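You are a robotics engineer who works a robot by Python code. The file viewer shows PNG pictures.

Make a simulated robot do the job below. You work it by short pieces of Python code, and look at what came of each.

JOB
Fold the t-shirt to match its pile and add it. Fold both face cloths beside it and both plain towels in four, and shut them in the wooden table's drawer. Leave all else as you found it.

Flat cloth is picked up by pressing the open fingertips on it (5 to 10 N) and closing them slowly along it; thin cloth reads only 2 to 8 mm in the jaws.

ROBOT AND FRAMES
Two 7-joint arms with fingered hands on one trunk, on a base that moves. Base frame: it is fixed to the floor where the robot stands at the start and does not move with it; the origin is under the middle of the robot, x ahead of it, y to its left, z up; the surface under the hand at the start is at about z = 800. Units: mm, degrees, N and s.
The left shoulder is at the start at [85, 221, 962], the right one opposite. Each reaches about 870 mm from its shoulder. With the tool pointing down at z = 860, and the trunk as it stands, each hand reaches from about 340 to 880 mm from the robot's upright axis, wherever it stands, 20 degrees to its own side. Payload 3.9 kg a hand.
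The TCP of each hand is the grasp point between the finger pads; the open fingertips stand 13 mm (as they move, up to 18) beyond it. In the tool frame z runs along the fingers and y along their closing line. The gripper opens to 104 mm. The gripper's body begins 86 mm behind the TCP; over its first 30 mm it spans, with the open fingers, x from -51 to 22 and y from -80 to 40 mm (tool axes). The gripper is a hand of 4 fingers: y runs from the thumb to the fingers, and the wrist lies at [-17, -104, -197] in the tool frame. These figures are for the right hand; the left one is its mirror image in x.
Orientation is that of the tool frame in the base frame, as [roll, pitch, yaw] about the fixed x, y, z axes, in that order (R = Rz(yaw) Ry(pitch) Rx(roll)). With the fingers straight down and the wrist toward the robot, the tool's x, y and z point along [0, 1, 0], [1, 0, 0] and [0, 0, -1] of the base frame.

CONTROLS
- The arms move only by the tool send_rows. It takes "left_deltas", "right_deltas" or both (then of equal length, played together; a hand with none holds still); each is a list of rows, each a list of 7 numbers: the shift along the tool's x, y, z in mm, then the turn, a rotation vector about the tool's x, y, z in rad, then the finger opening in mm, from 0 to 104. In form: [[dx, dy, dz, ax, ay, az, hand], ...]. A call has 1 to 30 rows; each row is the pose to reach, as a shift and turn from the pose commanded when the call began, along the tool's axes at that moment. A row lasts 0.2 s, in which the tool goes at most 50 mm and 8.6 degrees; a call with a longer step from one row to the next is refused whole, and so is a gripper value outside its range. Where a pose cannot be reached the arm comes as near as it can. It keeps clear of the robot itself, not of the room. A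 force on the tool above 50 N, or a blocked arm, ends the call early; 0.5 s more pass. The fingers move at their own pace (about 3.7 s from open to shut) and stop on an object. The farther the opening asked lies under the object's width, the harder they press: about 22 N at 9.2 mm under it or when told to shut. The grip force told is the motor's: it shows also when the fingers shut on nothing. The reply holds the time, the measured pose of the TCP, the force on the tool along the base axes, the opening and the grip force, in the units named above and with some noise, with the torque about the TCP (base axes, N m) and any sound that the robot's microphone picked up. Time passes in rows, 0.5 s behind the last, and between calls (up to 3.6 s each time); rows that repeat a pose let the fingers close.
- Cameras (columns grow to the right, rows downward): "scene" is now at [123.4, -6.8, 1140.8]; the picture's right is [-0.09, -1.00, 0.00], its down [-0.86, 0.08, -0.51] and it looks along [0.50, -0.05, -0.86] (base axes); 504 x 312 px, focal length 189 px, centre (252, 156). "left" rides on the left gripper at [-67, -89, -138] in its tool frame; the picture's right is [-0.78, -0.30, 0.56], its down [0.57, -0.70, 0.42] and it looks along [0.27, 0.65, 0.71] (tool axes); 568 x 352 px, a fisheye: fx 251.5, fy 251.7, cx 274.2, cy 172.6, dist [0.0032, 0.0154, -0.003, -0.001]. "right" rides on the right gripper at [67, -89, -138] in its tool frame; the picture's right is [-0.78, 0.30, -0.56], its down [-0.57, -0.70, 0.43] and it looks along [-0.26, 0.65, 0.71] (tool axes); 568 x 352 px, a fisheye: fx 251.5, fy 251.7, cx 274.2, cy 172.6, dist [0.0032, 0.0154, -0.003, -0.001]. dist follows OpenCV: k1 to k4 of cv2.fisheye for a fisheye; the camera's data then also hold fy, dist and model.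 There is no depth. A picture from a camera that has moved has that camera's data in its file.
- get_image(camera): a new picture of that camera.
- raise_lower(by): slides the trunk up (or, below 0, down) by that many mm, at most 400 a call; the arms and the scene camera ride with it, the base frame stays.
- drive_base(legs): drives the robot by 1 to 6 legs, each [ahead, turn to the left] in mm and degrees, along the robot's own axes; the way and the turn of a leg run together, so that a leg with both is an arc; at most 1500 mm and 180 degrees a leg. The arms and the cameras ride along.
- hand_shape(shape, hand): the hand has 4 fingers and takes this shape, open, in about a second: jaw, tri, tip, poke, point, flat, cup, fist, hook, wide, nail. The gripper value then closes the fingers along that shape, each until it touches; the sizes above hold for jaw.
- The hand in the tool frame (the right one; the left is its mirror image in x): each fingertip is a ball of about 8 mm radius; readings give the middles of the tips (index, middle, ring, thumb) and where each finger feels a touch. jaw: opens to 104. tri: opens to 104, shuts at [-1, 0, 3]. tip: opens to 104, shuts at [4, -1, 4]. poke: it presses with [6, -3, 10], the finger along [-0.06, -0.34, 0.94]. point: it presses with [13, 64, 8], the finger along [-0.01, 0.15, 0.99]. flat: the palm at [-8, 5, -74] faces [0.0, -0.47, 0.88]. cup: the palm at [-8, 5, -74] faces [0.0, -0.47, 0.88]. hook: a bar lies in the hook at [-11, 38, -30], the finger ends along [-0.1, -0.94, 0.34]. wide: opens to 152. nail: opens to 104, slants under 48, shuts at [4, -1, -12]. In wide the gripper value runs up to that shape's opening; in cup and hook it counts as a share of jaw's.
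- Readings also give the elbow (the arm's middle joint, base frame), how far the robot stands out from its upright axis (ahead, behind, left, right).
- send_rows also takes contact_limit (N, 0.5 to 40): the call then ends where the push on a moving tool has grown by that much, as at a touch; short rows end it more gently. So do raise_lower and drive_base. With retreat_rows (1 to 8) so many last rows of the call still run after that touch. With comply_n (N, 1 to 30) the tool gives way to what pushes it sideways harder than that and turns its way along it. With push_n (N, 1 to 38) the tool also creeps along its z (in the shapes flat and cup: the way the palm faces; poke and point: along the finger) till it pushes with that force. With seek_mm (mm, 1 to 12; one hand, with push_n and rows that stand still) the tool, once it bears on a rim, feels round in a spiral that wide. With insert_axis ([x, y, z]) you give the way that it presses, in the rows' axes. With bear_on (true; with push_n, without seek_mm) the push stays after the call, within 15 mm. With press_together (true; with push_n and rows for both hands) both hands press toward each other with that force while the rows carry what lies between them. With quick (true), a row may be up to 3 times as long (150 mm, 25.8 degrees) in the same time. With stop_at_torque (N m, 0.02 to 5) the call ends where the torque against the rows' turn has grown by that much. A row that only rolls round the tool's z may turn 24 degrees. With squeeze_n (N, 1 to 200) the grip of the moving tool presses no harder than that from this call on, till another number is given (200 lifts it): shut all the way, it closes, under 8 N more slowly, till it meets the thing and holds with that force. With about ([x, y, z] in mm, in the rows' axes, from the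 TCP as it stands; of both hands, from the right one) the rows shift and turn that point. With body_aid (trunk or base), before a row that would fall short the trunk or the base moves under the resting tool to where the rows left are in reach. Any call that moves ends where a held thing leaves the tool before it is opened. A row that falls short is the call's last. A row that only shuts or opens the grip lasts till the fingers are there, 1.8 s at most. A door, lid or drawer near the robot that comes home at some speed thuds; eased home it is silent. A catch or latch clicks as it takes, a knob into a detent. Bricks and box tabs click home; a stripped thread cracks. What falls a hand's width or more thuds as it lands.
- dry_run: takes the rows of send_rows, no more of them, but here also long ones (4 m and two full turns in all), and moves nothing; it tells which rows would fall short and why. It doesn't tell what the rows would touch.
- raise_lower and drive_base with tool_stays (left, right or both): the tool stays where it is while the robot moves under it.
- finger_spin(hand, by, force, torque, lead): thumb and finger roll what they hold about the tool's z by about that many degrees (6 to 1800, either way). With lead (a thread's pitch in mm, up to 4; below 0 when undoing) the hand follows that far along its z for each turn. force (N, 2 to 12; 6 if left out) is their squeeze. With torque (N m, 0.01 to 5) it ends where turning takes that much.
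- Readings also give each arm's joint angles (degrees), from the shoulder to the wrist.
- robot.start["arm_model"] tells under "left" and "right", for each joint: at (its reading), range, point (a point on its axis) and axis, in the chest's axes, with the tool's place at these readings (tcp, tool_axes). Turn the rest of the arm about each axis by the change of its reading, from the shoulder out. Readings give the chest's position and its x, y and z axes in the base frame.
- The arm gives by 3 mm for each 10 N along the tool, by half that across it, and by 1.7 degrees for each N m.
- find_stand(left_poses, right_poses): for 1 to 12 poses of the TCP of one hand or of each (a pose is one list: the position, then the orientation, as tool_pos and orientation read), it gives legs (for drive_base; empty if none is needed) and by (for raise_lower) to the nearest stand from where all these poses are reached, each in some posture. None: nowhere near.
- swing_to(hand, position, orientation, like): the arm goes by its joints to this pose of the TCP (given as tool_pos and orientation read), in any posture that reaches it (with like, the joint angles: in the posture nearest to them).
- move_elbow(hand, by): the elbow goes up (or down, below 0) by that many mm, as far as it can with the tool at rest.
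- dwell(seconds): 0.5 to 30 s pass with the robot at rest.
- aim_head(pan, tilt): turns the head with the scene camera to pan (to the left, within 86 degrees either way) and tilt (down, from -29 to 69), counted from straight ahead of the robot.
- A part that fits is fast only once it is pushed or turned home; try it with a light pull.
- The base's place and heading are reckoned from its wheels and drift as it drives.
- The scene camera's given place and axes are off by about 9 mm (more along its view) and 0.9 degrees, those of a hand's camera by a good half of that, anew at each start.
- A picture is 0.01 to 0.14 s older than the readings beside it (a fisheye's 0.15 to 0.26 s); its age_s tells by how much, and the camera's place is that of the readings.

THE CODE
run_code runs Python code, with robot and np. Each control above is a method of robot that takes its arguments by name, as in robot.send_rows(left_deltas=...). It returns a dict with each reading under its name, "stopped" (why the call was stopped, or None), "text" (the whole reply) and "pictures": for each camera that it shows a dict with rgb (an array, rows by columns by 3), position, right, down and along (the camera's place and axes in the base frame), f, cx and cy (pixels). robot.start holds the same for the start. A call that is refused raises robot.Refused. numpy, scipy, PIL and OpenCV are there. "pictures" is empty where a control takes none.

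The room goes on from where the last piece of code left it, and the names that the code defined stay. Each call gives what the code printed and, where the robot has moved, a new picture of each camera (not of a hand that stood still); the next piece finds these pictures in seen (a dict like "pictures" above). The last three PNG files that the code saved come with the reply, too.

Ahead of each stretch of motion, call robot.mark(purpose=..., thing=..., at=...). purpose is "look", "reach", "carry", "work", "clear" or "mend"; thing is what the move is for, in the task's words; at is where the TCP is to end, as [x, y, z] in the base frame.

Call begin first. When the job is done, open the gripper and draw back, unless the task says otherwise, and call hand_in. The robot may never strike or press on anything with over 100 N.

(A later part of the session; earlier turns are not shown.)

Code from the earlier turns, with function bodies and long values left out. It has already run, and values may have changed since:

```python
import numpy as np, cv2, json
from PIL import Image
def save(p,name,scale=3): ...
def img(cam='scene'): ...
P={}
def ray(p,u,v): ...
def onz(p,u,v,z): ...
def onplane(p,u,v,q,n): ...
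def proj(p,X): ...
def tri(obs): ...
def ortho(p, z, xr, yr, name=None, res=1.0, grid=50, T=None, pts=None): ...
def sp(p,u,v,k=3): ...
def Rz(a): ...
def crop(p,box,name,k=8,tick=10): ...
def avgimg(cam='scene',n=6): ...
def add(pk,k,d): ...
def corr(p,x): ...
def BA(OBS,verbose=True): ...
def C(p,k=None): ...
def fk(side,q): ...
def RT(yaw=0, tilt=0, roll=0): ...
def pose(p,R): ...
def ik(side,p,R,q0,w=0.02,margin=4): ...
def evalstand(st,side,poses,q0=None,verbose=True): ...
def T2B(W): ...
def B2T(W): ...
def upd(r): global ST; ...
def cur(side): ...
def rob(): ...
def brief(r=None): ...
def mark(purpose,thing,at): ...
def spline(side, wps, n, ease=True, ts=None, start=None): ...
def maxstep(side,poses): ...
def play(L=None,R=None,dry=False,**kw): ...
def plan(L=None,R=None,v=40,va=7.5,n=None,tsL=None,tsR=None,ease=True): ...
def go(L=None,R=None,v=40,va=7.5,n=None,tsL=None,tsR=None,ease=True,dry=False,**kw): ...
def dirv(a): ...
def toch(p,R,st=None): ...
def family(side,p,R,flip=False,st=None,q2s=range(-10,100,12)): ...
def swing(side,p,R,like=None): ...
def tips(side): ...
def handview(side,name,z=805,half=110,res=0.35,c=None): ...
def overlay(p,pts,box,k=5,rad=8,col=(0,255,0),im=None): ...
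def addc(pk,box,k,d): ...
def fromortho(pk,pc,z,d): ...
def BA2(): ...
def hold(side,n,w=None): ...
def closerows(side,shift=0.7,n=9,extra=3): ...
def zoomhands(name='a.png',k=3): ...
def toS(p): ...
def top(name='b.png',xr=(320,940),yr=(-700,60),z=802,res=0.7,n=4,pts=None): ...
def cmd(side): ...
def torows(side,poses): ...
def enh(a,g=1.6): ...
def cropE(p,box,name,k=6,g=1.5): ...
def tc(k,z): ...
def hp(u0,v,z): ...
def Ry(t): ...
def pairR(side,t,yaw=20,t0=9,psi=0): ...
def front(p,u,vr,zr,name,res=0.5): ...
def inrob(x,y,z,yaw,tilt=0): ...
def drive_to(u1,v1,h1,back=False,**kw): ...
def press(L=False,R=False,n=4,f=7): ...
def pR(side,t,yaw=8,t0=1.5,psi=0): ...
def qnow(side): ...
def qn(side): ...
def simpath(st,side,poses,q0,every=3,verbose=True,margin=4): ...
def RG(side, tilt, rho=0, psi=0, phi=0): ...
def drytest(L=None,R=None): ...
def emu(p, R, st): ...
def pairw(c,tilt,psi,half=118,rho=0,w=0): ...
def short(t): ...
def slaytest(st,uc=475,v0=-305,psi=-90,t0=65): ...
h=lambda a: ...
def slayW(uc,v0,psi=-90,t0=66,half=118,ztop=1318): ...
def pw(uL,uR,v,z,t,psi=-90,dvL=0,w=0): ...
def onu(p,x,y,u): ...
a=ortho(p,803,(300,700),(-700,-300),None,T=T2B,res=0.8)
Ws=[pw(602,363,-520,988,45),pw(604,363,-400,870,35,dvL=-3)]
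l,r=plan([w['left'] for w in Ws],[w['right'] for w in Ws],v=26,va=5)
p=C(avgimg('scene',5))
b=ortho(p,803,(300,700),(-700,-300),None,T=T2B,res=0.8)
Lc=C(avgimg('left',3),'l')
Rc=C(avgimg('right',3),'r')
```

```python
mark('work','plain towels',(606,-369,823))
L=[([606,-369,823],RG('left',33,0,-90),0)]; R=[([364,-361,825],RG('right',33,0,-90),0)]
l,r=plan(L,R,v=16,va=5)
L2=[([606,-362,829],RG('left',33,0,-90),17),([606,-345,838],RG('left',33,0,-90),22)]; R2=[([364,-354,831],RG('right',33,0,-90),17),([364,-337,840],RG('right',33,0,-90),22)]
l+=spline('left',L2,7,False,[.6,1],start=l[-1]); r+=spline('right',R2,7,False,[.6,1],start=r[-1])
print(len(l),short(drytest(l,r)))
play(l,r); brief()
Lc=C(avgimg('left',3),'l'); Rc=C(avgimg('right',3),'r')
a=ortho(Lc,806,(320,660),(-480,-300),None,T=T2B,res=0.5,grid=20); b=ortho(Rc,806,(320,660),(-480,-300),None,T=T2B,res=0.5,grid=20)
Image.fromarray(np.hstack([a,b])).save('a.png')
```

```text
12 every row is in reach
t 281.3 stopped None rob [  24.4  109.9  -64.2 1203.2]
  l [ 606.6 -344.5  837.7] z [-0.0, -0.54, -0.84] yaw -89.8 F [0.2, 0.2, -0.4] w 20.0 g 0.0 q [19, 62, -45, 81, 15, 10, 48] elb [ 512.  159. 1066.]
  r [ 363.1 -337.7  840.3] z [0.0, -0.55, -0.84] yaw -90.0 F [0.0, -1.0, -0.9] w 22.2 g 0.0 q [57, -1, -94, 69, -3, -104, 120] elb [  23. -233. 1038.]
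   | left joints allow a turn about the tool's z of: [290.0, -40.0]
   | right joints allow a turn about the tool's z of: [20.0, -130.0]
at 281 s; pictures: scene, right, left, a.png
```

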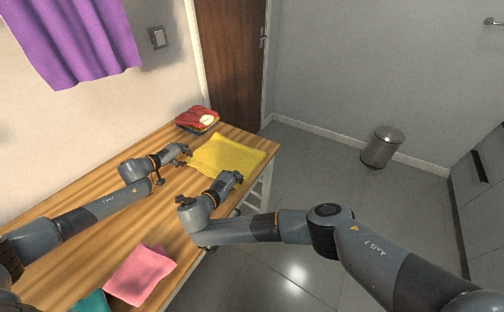

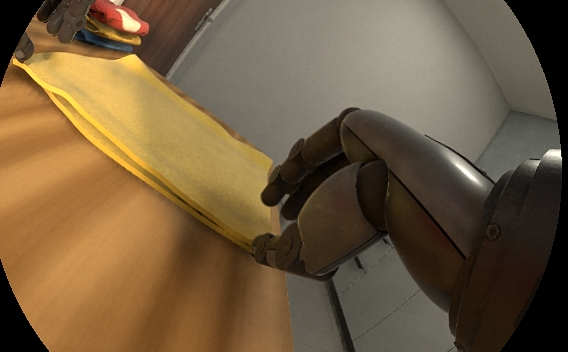

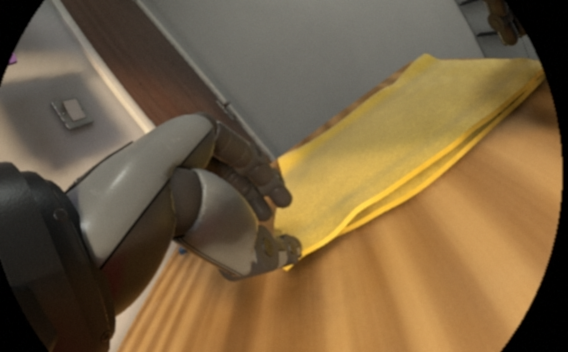

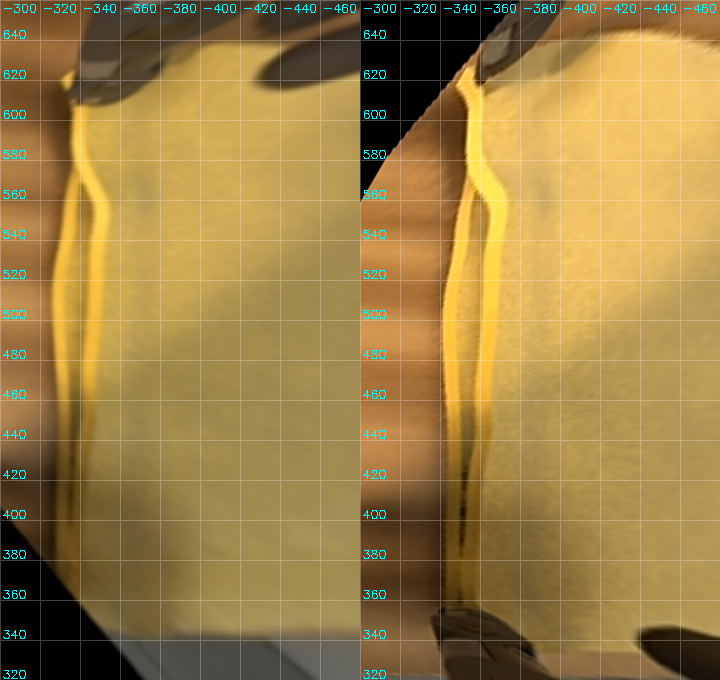

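```python
stP=(55,-255,0,1203)
def seqP(st,zs=0):
    out={}
    for sd,vv in (('left',-153),('right',-380)):
        p0,R0=cur(sd)
        wp=[(p0+[0,25,70],R0,30)]+[(*emu(p,R,st),w) for p,R,w in [((620,vv,1020),RG(sd,55),66),((722,vv,1122),RG(sd,124),66),((778,vv,1197),RG(sd,128),50),((715,vv+10,1110),RG(sd,106),0),((645,vv+35,935),RG(sd,64),0),((645,vv+35,1320),RG(sd,68),0)]]
        out[sd]=spline(sd,wp,30,False,[.07,.25,.45,.55,.65,.8,1])
    return out
for st in (stP,(40,-266,0,1203),(70,-266,0,1203)):
    ps=seqP(st); print(st,short(drytest(ps['left'],ps['right'])))
```

```text
(55, -255, 0, 1203) every row is in reach
(40, -266, 0, 1203) every row is in reach
(70, -266, 0, 1203) every row is in reach
at 281 s; pictures: scene
```

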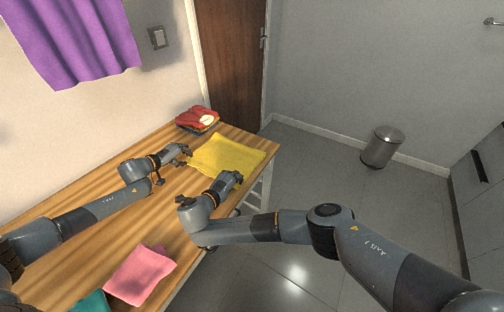

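```python
stP=(50,-260,0,1203)
W={}
for sd,vv in (('left',-153),('right',-380)):
    p0,R0=cur(sd); W[sd]=[(p0+[0,14,45],R0,30),(*emu((610,vv,1020),RG(sd,55),stP),66)]
mark('clear','plain towels',W['left'][-1][0])
go(W['left'],W['right'],v=36,va=7)
p=C(avgimg('scene',4)); a=ortho(p,808,(300,700),(-700,-300),None,T=T2B,res=0.8)
mark('reach','plain towels',(610,-153,1020))
drive_to(50,-260,0)
upd(robot.aim_head(pan=0,tilt=28))
brief()
P['p0']=avgimg('scene',6); p=C(P['p0'])
b=ortho(p,808,(300,700),(-700,-300),None,T=T2B,res=0.8)
Image.fromarray(np.hstack([a,b])).save('a.png')
front(p,775,(-480,-60),(1120,1480),'b.png',res=0.6)
```

```text
[[0, -21.846571212757084], [370.7844955275009, 0], [0, 86.0465712127571]]
t 293.7 stopped None rob [  41.9 -265.9    0.8 1202.7]
  l [ 606.  -150.5 1019.7] z [0.82, 0.02, -0.58] yaw 0.6 F [-0.1, 0.3, -0.2] w 66.2 g 0.1 q [-7, 12, -31, 120, -60, -36, 60] elb [101.   3. 916.]
  r [ 610.2 -375.  1019.4] z [0.82, 0.01, -0.58] yaw 0.9 F [1.4, -0.4, -0.5] w 64.8 g 0.0 q [65, 68, -103, 127, -36, -83, 122] elb [ 327. -704. 1187.]
at 294 s; pictures: scene, right, left, a.png, b.png
```

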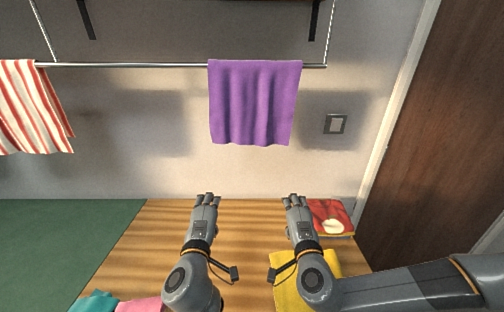

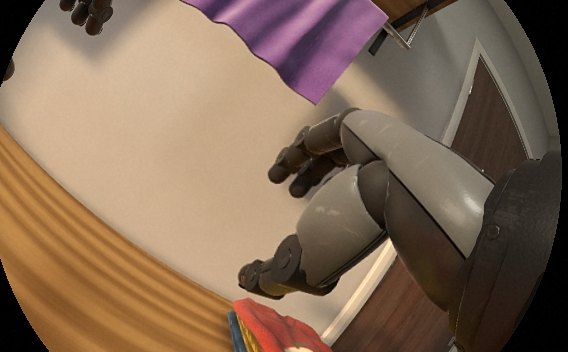

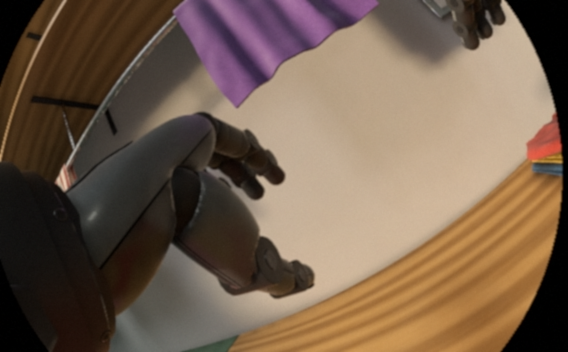

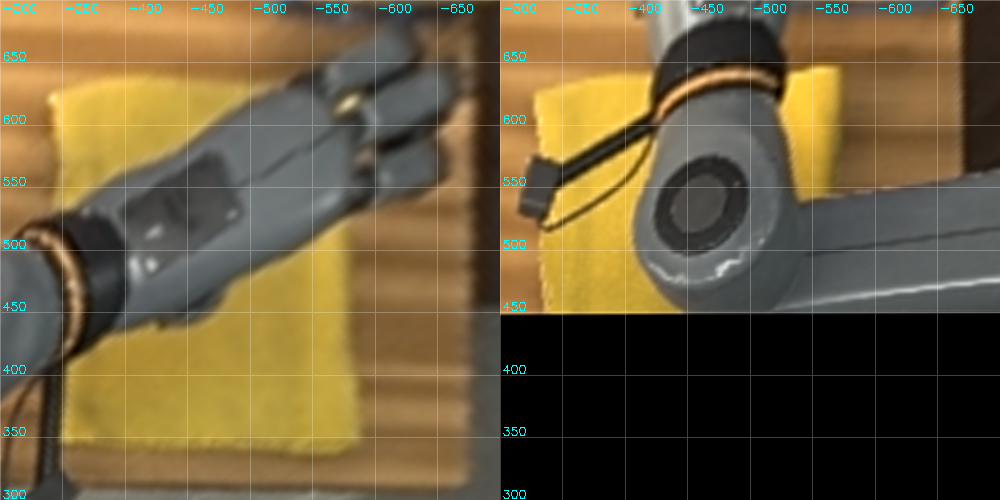

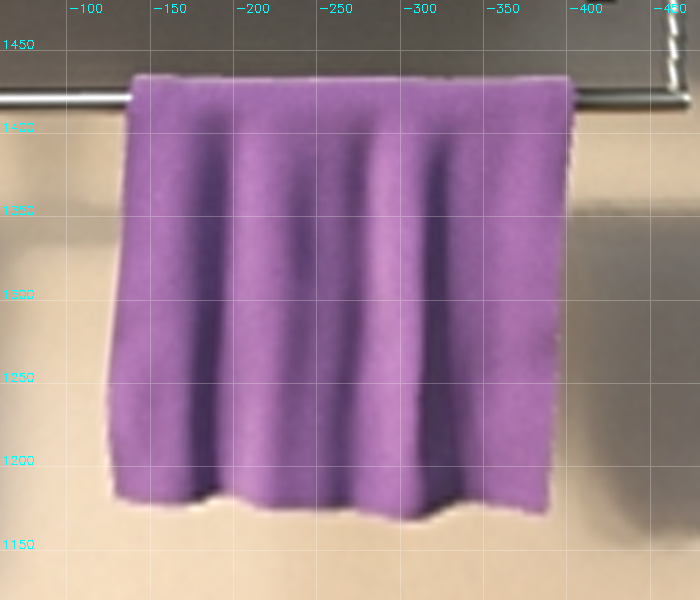

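```python
P['pl0']=avgimg('left',3); P['pr0']=avgimg('right',3)
S,Lc,Rc=C(P['p0']),C(P['pl0'],'l'),C(P['pr0'],'r')
cropE(S,(195,125,310,160),'a.png',9,1.0)
def corner_seq(tl=127,ug=778,vL=-147,vR=-371):
    out={}
    for sd,vv in (('left',vL),('right',vR)):
        wp=[((722,vv,1122),RG(sd,124),66),((ug,vv,1197),RG(sd,tl),50),((715,vv+10,1110),RG(sd,106),0),((645,vv+35,935),RG(sd,64),0),((645,vv+35,1320),RG(sd,68),0)]
        out[sd]=spline(sd,wp,30,False,[.35,.45,.6,.8,1])
    return out
ps=corner_seq(); print(short(drytest(ps['left'],ps['right'])))
for nm,o in (('L',[(S,211.5,143.5),(Lc,238,106)]),('R',[(S,290,145.5),(Rc,316,104)])):
    X,e=tri(o); print(nm,B2T(X).round(1),e)
```

```text
every row is in reach
L [ 772.9 -130.2 1178.6] [2.8, 2.8]
R [ 763.7 -390.5 1177.1] [2.7, 2.7]
at 294 s; pictures: scene, a.png
```

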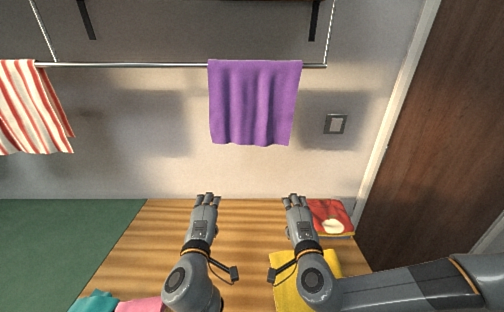

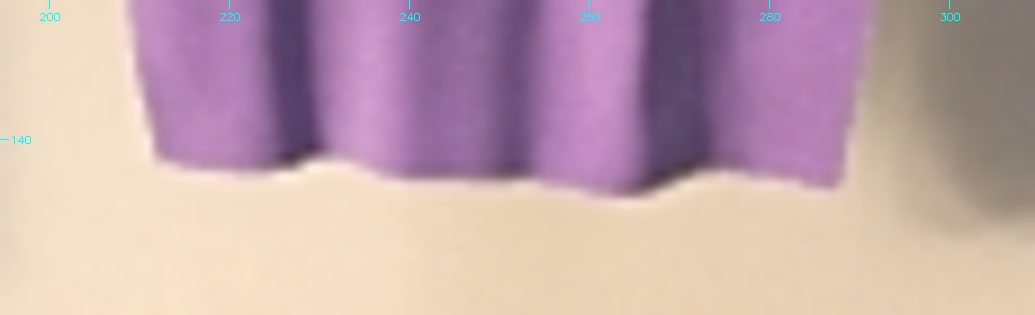

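```python
mark('reach','plain towels',(775,-149,1197))
W={sd:[((730,vv,1130),RG(sd,124),64)] for sd,vv in (('left',-149),('right',-371))}
l,r=plan(W['left'],W['right'],v=40,va=7.5); print(len(l),short(drytest(l,r)))
play(l,r); brief()
P['p1']=avgimg('scene',4); P['pl1']=avgimg('left',4); P['pr1']=avgimg('right',4)
S,Lc,Rc=C(P['p1']),C(P['pl1'],'l'),C(P['pr1'],'r')
a=ortho(Lc,1178,(720,840),(-430,-90),None,res=0.4,T=T2B,grid=20); b=ortho(Rc,1178,(720,840),(-430,-90),None,res=0.4,T=T2B,grid=20)
Image.fromarray(np.vstack([a,b])).save('a.png')
front(S,770,(-440,-80),(1080,1260),'b.png',res=0.4)
print([ (proj(S,T2B(t)).round(1)) for t in tips('left')[:2]],[ (proj(S,T2B(t)).round(1)) for t in tips('right')[:2]])
cropE(S,(195,125,310,185),'c.png',9,1.0)
```

```text
13 every row is in reach
t 296.9 stopped None rob [  41.9 -265.9    0.8 1202.8]
  l [ 729.6 -148.1 1131. ] z [0.83, 0.0, 0.56] yaw 180.0 F [0.5, 0.2, -0.5] w 65.5 g 0.1 q [39, 21, -32, 53, -136, -82, 160] elb [ 328.   23. 1008.]
  r [ 730.3 -371.1 1130.6] z [0.83, 0.0, 0.56] yaw -179.3 F [1.6, -0.1, -0.8] w 63.6 g 0.2 q [61, 34, -86, 53, -84, -104, 152] elb [ 389. -575. 1098.]
   | left joints allow a turn about the tool's z of: [140.0, -20.0]
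   | right joints allow a turn about the tool's z of: [20.0, -270.0]
[array([218.3, 155.1]), array([211.3, 155.3])] [array([282.7, 155.5]), array([289.1, 155.8])]
at 297 s; pictures: scene, right, left, a.png, b.png, c.png
```

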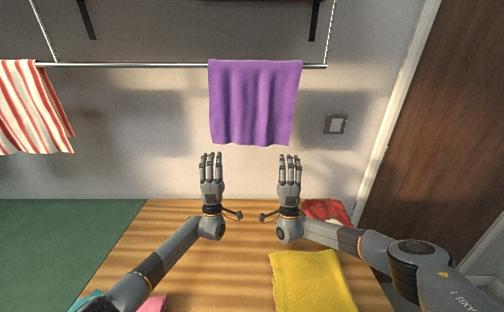

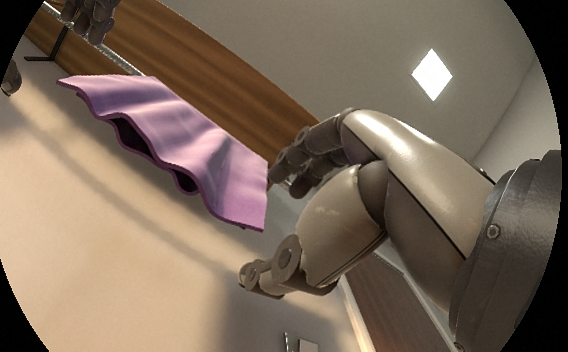

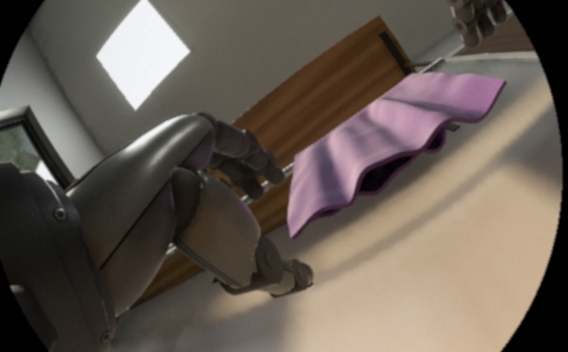

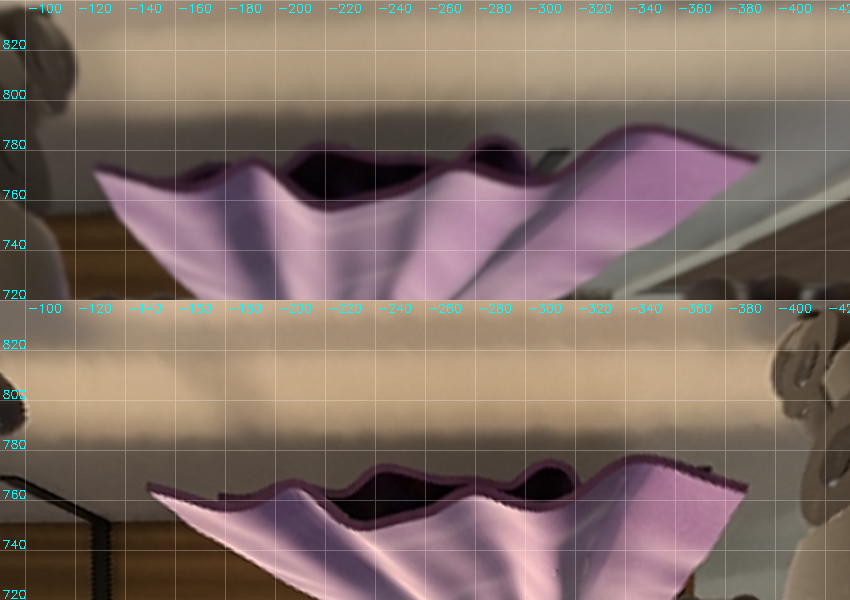

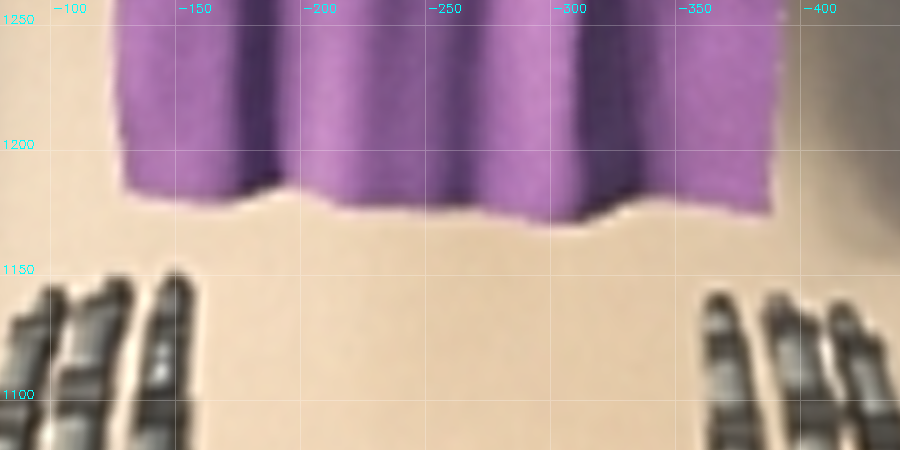

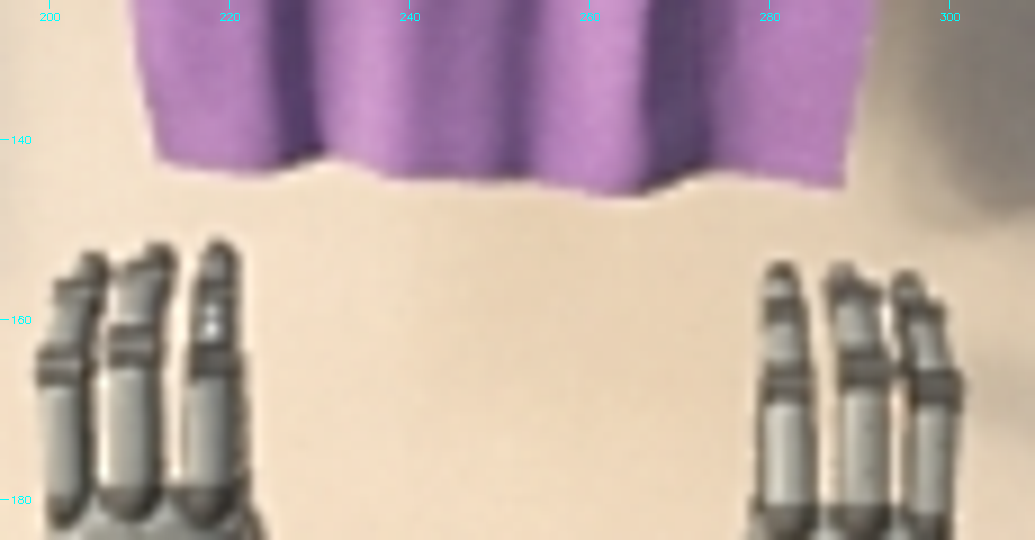

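```python
def zat(S,x,y,u): return onu(S,x,y,u)
Sy=C(P['y1'])
cropE(Sy,(205,125,320,185),'a.png',9,1.0)
print('purple L edge',zat(S,216,143.0,767).round(1),'tip top',zat(S,218.7,151.2,tips('left')[0][0]).round(1),tips('left')[0])
print('purple R edge',zat(S,283,144.8,771).round(1),'tip top',zat(S,281.4,153.6,tips('right')[0][0]).round(1),tips('right')[0])
print('yellow L edge',zat(Sy,226,142.8,776).round(1),'tip top',zat(Sy,230,151.8,702.4).round(1),1158)
print('yellow R edge',zat(Sy,293,141.3,770).round(1),'tip top',zat(Sy,291.5,153.8,703.6).round(1),1157.7)
```

```text
purple L edge [ 767.  -143.6 1183.1] tip top [ 711.2 -161.1 1180.3] [ 711.2 -158.9 1166.6]
purple R edge [ 771.  -370.5 1176.3] tip top [ 710.9 -357.  1173.4] [ 710.9 -361.6 1166.7]
yellow L edge [ 776.   195.5 1168.3] tip top [ 702.4  174.5 1169.7] 1158
yellow R edge [ 770.   -40.8 1177.4] tip top [ 703.6  -24.2 1162.2] 1157.7
at 297 s; pictures: a.png
```

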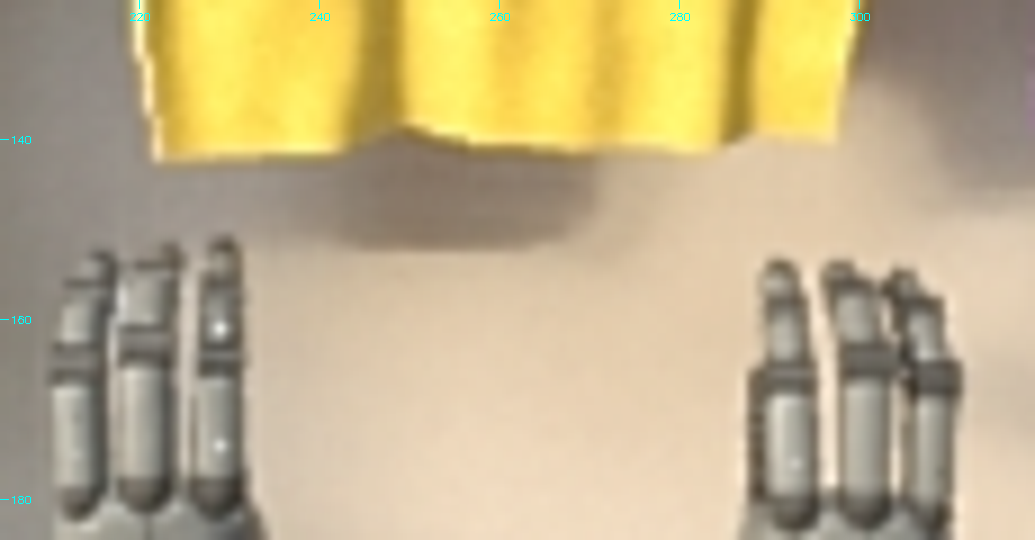

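```python
GL=np.array([767,-147,1200.]); GR=np.array([771,-370,1199.])
l,r=plan([(GL+[-11,0,-28],RG('left',126),62),(GL,RG('left',127),50)],[(GR+[-12,0,-28],RG('right',126),62),(GR,RG('right',127),50)],v=22)
l+=[(l[-1][0],l[-1][1],0)]*2; r+=[(r[-1][0],r[-1][1],0)]*2
print(len(l),short(drytest(l,r)))
play(l,r); brief()
P['pl3']=avgimg('left',3); P['pr3']=avgimg('right',3)
a=Image.fromarray(enh(P['pl3']['rgb'],1.5)); b=Image.fromarray(enh(P['pr3']['rgb'],1.5))
o=Image.new('RGB',(1000,1000))
o.paste(a.crop((230,160,355,285)).resize((500,500),Image.LANCZOS),(0,0)); o.paste(b.crop((200,160,325,285)).resize((500,500),Image.LANCZOS),(500,0))
o.paste(b.crop((10,0,110,100)).resize((500,500),Image.LANCZOS),(0,500)); o.paste(a.crop((460,0,560,100)).resize((500,500),Image.LANCZOS),(500,500)); o.save('a.png')
```

```text
7 every row is in reach
t 301.9 stopped None rob [  41.9 -265.9    0.8 1202.8]
  l [ 767.4 -146.5 1198.9] z [0.8, -0.0, 0.6] yaw -179.9 F [0.3, 0.6, -0.4] w 0.0 g 22.1 q [48, 21, -30, 47, -134, -79, 162] elb [ 362.   13. 1045.]
  r [ 770.1 -369.7 1198.9] z [0.8, -0.0, 0.6] yaw 179.8 F [1.6, 0.1, -1.1] w 0.0 g 22.2 q [67, 32, -83, 45, -83, -99, 155] elb [ 406. -555. 1125.]
   | left_mean force: [0.37, 0.56, -0.41]
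   | right_mean force: [1.71, 0.02, -0.96]
   | left joints allow a turn about the tool's z of: [150.0, -10.0]
   | right joints allow a turn about the tool's z of: [20.0, -290.0]
at 302 s; pictures: scene, right, left, a.png
```

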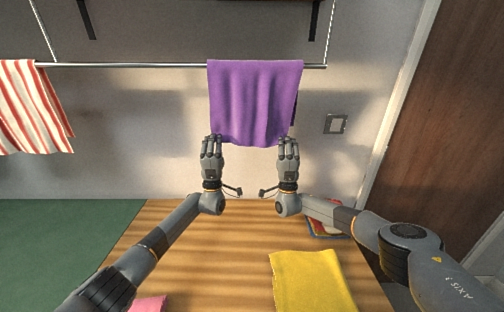

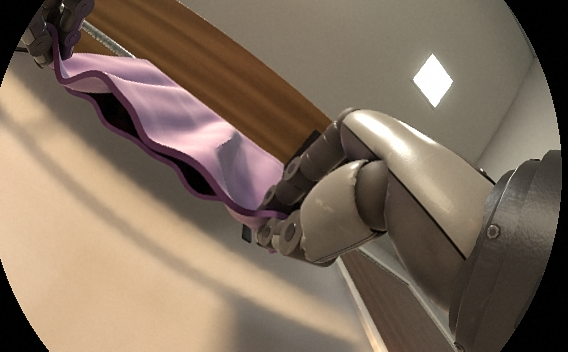

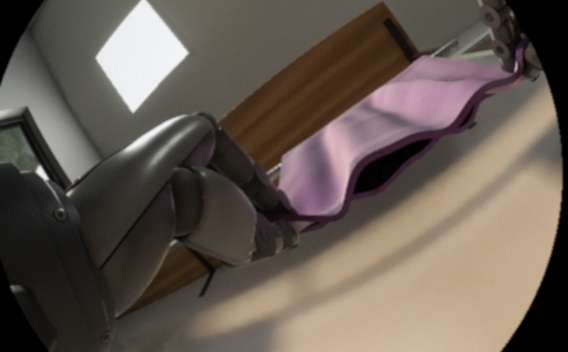

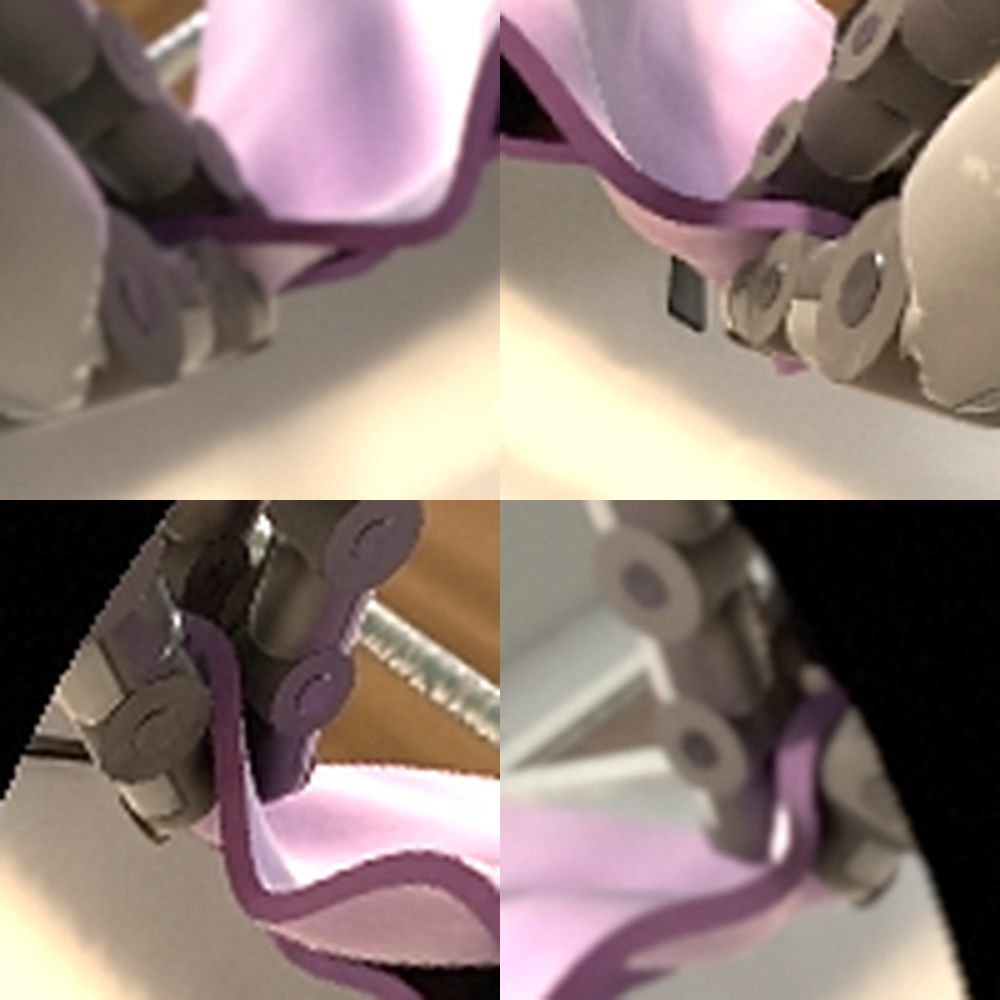

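```python
mark('carry','plain towels',(645,-95,935))
W={sd:[((712,v1,1105),RG(sd,105),0),((648,v2,938),RG(sd,65),0)] for sd,v1,v2 in (('left',-132,-100),('right',-365,-337))}
l,r=plan(W['left'],W['right'],v=28,va=6)
print(len(l),short(drytest(l,r)))
play(l,r); brief()
a=Image.fromarray(img('scene')['rgb'].astype(np.uint8)); a.resize((1008,624),Image.LANCZOS).save('a.png')
```

```text
14 every row is in reach
t 305.3 stopped None rob [  41.9 -265.9    0.8 1203.2]
  l [ 648.6 -101.2  938.1] z [0.91, -0.01, -0.42] yaw 0.3 F [0.3, 0.2, 0.2] w 0.0 g 21.8 q [-2, 29, -26, 98, -102, -32, 126] elb [129.  87. 944.]
  r [ 649.1 -335.7  937.2] z [0.91, -0.0, -0.42] yaw -0.2 F [1.4, -0.4, -0.8] w 0.0 g 21.1 q [46, 46, -90, 98, -56, -82, 124] elb [ 328. -649. 1066.]
   | left joints allow a turn about the tool's z of: [140.0, -70.0]
   | right joints allow a turn about the tool's z of: [120.0, -140.0]
at 306 s; pictures: scene, right, left, a.png
```

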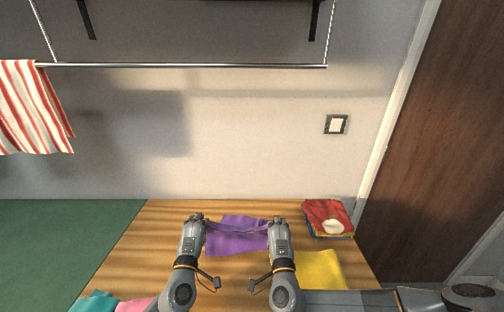

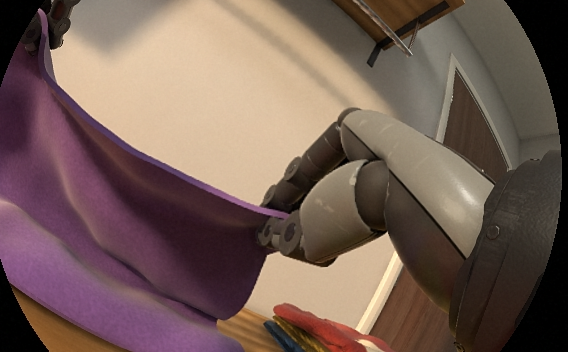

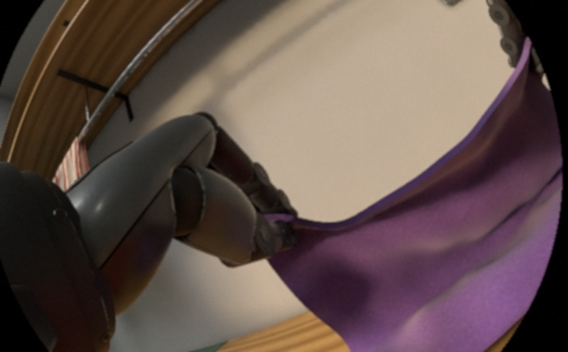

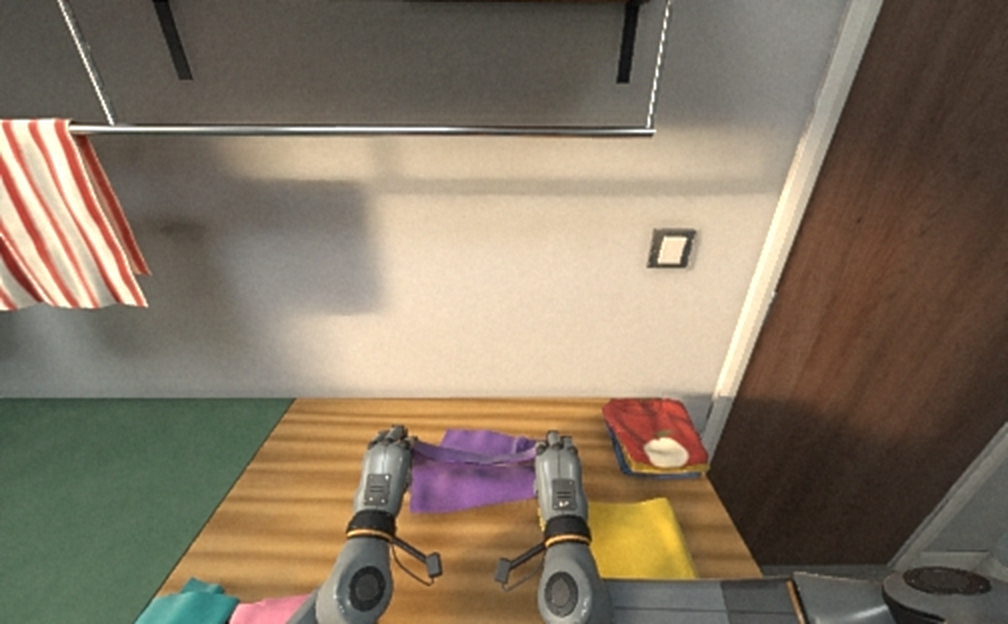

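```python
def mirW(F,uc=484,hf=120):
    return [pairw([uc,F-29,1319],66,90,hf),pairw([uc,F-15,1285],64,90,hf),pairw([uc,F+253,1034],50,90,hf),pairw([uc,F+173,988],45,90,hf),pairw([uc,F+53,870],35,90,hf),pairw([uc,F+20,823],33,90,hf)]
hang=pairw([630,-235,1322],68,0,119)
for st in [(28,-765,64,1203),(28,-735,62,1203),(28,-700,60,1203)]:
    W=mirW(-308)
    ps={sd:spline(sd,[hang[sd]]+[(*emu(w[sd][0],w[sd][1],st),0) for w in W],30,False,[.2,.4,.45,.7,.8,.93,1]) for sd in('left','right')}
    print(st,short(drytest(ps['left'],ps['right'])))
```

```text
(28, -765, 64, 1203) every row is in reach
(28, -735, 62, 1203) every row is in reach
(28, -700, 60, 1203) every row is in reach
at 306 s; pictures: scene
```

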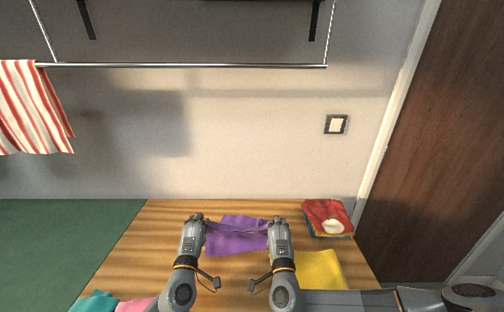

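```python
p=C(P['y2'])
for nm,px in (('bin foot',(743,338)),('wall foot',(640,268)),('corner',(548,236)),('cabinet',(900,355)),('cab2',(925,500)),('leg',(527,442))):
    print(nm,B2T(onplane(p,px[0]/2,px[1]/2,[0,0,0],[0,0,1])).round())
mark('carry','plain towels',hang['left'][0])
mid=pairw([665,-215,1130],66,0,119)
l,r=plan([mid['left'],hang['left']],[mid['right'],hang['right']],v=38,va=6)
print(len(l),short(drytest(l,r)))
play(l,r); brief()
```

```text
bin foot [ -332. -1686.     0.]
wall foot [  272. -1976.     0.]
corner [  895. -1997.     0.]
cabinet [-1002. -1959.     0.]
cab2 [ -987. -1184.     0.]
leg [ 343. -652.    0.]
14 every row is in reach
t 308.9 stopped None rob [  41.9 -265.9    0.8 1202.8]
  l [ 631.8 -117.6 1321.3] z [0.92, 0.01, -0.38] yaw -0.9 F [0.2, 0.5, -0.8] w 0.0 g 22.3 q [36, 32, -21, 132, -19, -66, 46] elb [ 314.   83. 1024.]
  r [ 630.9 -354.5 1322.4] z [0.93, -0.0, -0.38] yaw 0.1 F [1.4, -0.2, -1.1] w 0.0 g 21.7 q [71, 71, -61, 134, -10, -79, 92] elb [ 331. -702. 1234.]
   | left joints allow a turn about the tool's z of: [270.0, -50.0]
   | right joints allow a turn about the tool's z of: [60.0, -300.0]
at 309 s; pictures: scene, right, left
```

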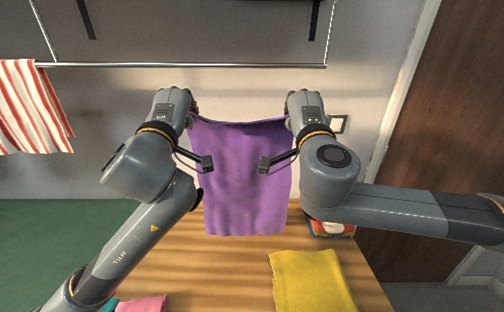

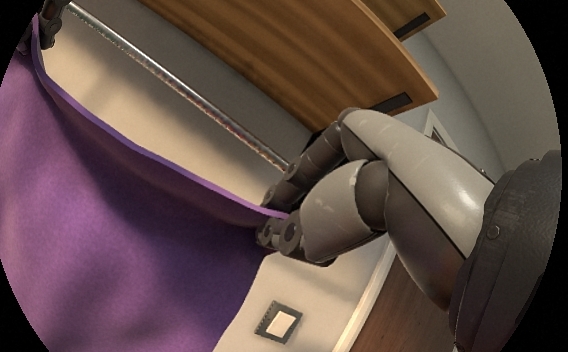

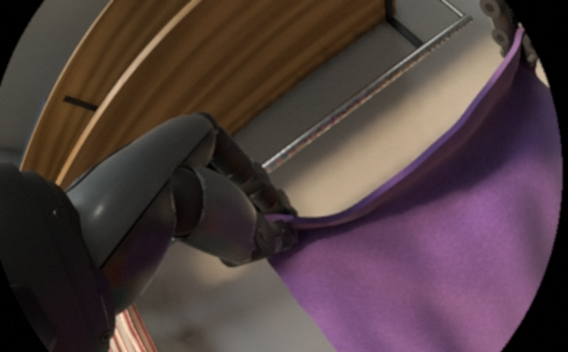

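```python
mark('carry','plain towels',(364,-337,1319))
drive_to(30,-725,62,back=True)
upd(robot.aim_head(pan=-5,tilt=45))
brief()
p=C(avgimg('scene',5)); P['p4']=p
ortho(p,803,(280,760),(-720,200),'a.png',T=T2B,res=0.9)
```

```text
[[0, 87.71179314690096], [-459.23148411526176, 0], [0, -26.511793146900942]]
t 318.5 stopped None rob [  41.6 -728.6   62.9 1202.6]
  l [ 184.  -144.  1321.9] z [0.43, 0.82, -0.38] yaw 61.2 F [-0.3, 0.0, -0.8] w 0.0 g 21.8 q [36, 32, -21, 132, -20, -66, 46] elb [-142. -331. 1024.]
  r [ 392.3 -255.7 1322.1] z [0.44, 0.82, -0.38] yaw 62.2 F [0.8, 1.1, -1.1] w 0.0 g 21.6 q [71, 70, -61, 134, -10, -79, 92] elb [ 559. -682. 1233.]
at 319 s; pictures: scene, right, left, a.png
```

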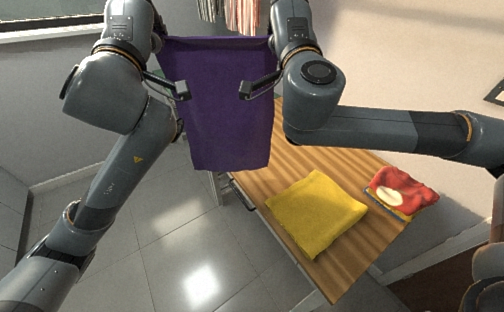

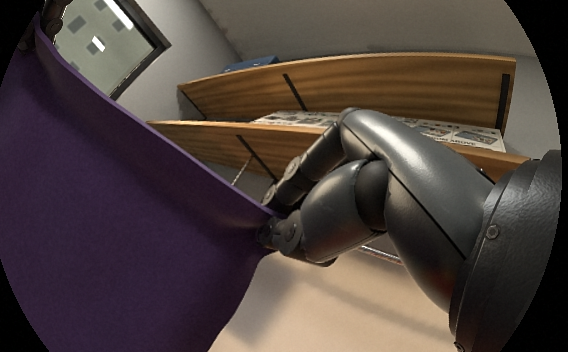

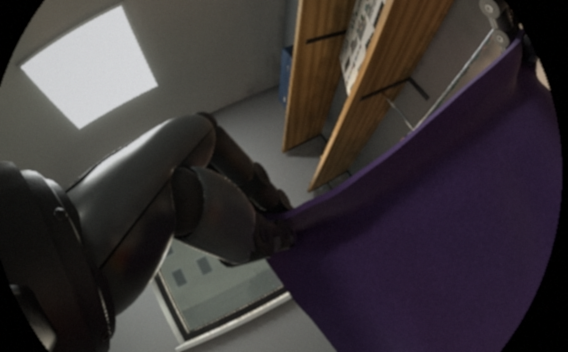

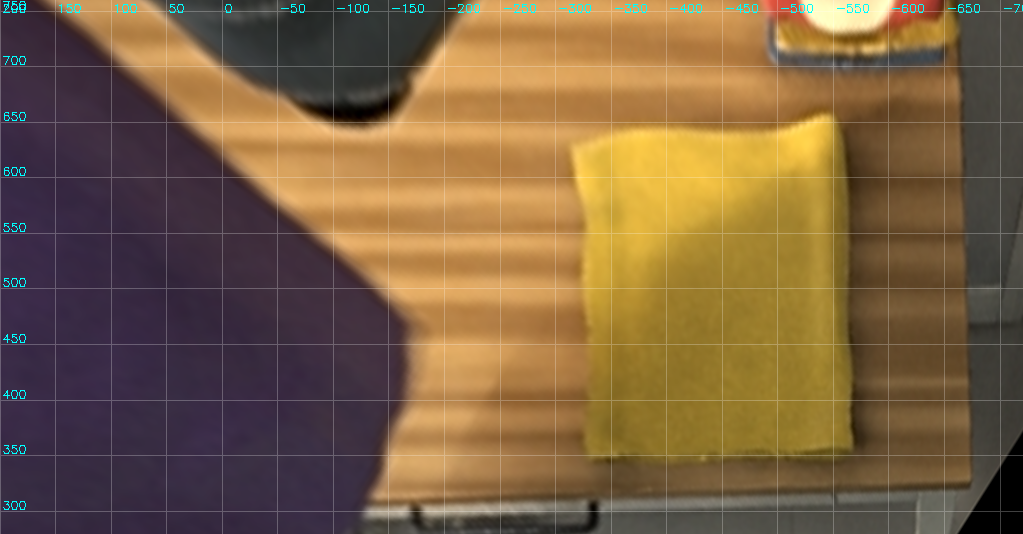

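```python
F=-296; psi=91; hf=121; uc=479
def cp(s,z): return np.array([uc,F,z])+s*dirv(psi)
W0=pairw(cp(-32,1318),66,psi,hf); Wa=pairw(cp(-15,1282),64,psi,hf); Wb=pairw(cp(238,1044),50,psi,hf)
l0,r0=plan([W0['left']],[W0['right']],v=28,va=4)
l1=spline('left',[Wa['left'],Wb['left']],20,start=l0[-1]); r1=spline('right',[Wa['right'],Wb['right']],20,start=r0[-1])
print(len(l0),short(drytest((l0+l1)[1::2],(r0+r1)[1::2])))
mark('carry','plain towels',W0['left'][0])
play(l0,r0)
p=C(img('scene')); a=ortho(p,803,(280,760),(-600,100),None,T=T2B,res=1.3)
l,r=plan([Wa['left'],Wb['left']],[Wa['right'],Wb['right']],v=26,va=5)
mark('work','plain towels',Wb['left'][0])
play(l,r); brief()
p=C(avgimg('scene',5)); P['p5']=p
ortho(p,803,(280,760),(-450,100),'a.png',T=T2B,res=0.6); Image.fromarray(a).save('b.png')
```

```text
12 every row is in reach
t 330.1 stopped None rob [  41.6 -728.6   62.9 1202.6]
  l [ 352.   -58.8 1045.1] z [-0.01, 0.77, -0.64] yaw 90.8 F [0.4, 0.4, -0.4] w 0.0 g 21.6 q [54, 10, -54, 66, -38, -84, 89] elb [   4. -345. 1046.]
  r [ 596.4  -55.6 1043.8] z [-0.01, 0.76, -0.64] yaw 90.9 F [0.2, 0.5, -0.5] w 0.0 g 22.2 q [53, 35, -40, 46, -20, 17, 76] elb [ 486. -593. 1087.]
   | left joints allow a turn about the tool's z of: [190.0, -50.0]
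   | right joints allow a turn about the tool's z of: [60.0, -20.0]
at 331 s; pictures: scene, right, left, a.png, b.png
```

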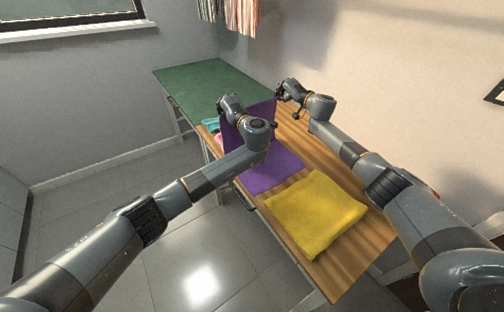

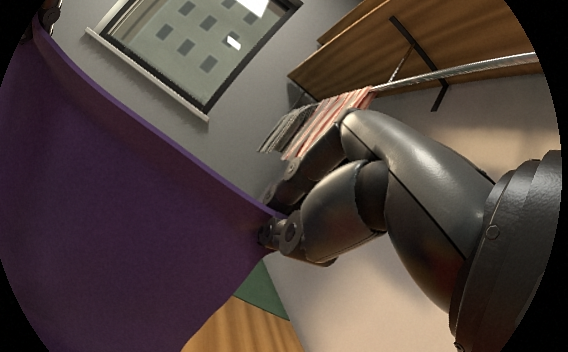

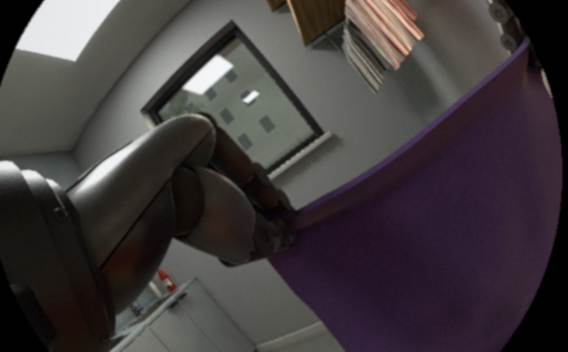

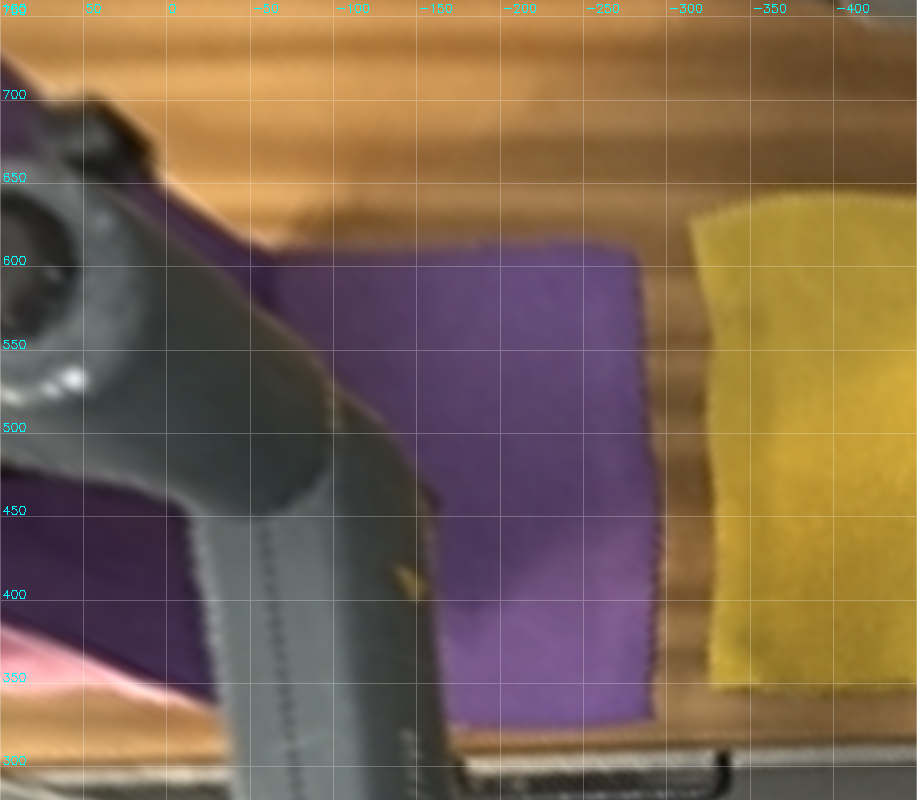

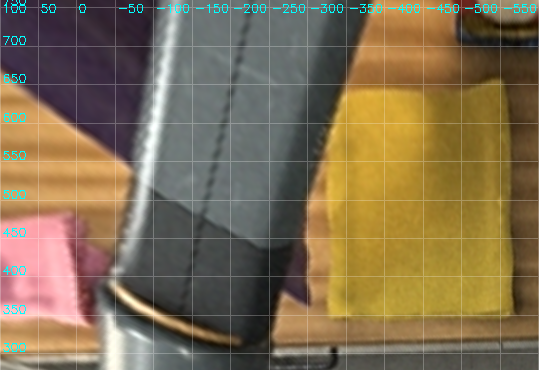

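```python
p=C(avgimg('scene',10))
x,y=proj(p,T2B([600,-280,803])); cropE(p,(int(x)-25,int(y)-20,int(x)+25,int(y)+20),'a.png',18,1.6)
```

```text
at 331 s; pictures: a.png
```

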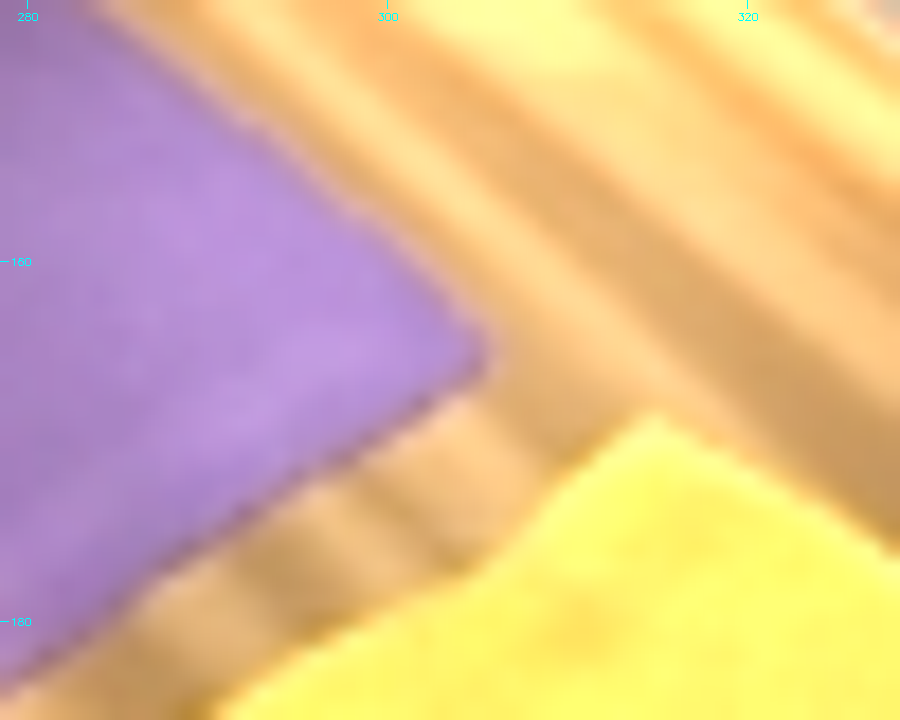

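```python
F=-291; uc=476
Ws=[pairw(cp(251,1028),49,psi,hf),pairw(cp(172,984),45,psi,hf),pairw(cp(54,868),35,psi,hf)]
l,r=plan([w['left'] for w in Ws],[w['right'] for w in Ws],v=26,va=5)
print(len(l),short(drytest(l,r)))
mark('work','plain towels',(355,-270,823))
play(l,r); brief()
p=C(avgimg('scene',5))
ortho(p,803,(280,700),(-400,60),'a.png',T=T2B,res=0.7)
Lc=C(avgimg('left',3),'l'); Rc=C(avgimg('right',3),'r')
a=ortho(Lc,803,(300,640),(-320,-140),None,T=T2B,res=0.5,grid=20); b=ortho(Rc,803,(300,640),(-320,-140),None,T=T2B,res=0.5,grid=20)
Image.fromarray(enh(np.hstack([a,b]),1.5)).save('b.png')
```

```text
17 every row is in reach
t 335.2 stopped None rob [  41.6 -728.6   62.9 1202.1]
  l [ 354.8 -239.5  868.5] z [-0.01, 0.57, -0.82] yaw 91.4 F [-0.2, 0.0, -0.3] w 0.0 g 22.5 q [34, -1, -65, 71, -41, -95, 97] elb [  -2. -437.  968.]
  r [ 596.3 -234.7  868. ] z [-0.01, 0.57, -0.82] yaw 90.9 F [0.7, 0.7, -0.3] w 0.0 g 21.9 q [22, 52, -38, 74, -27, 13, 82] elb [ 514. -755. 1037.]
   | left joints allow a turn about the tool's z of: [250.0, -10.0]
   | right joints allow a turn about the tool's z of: [60.0, -290.0]
at 335 s; pictures: scene, right, left, a.png, b.png
```

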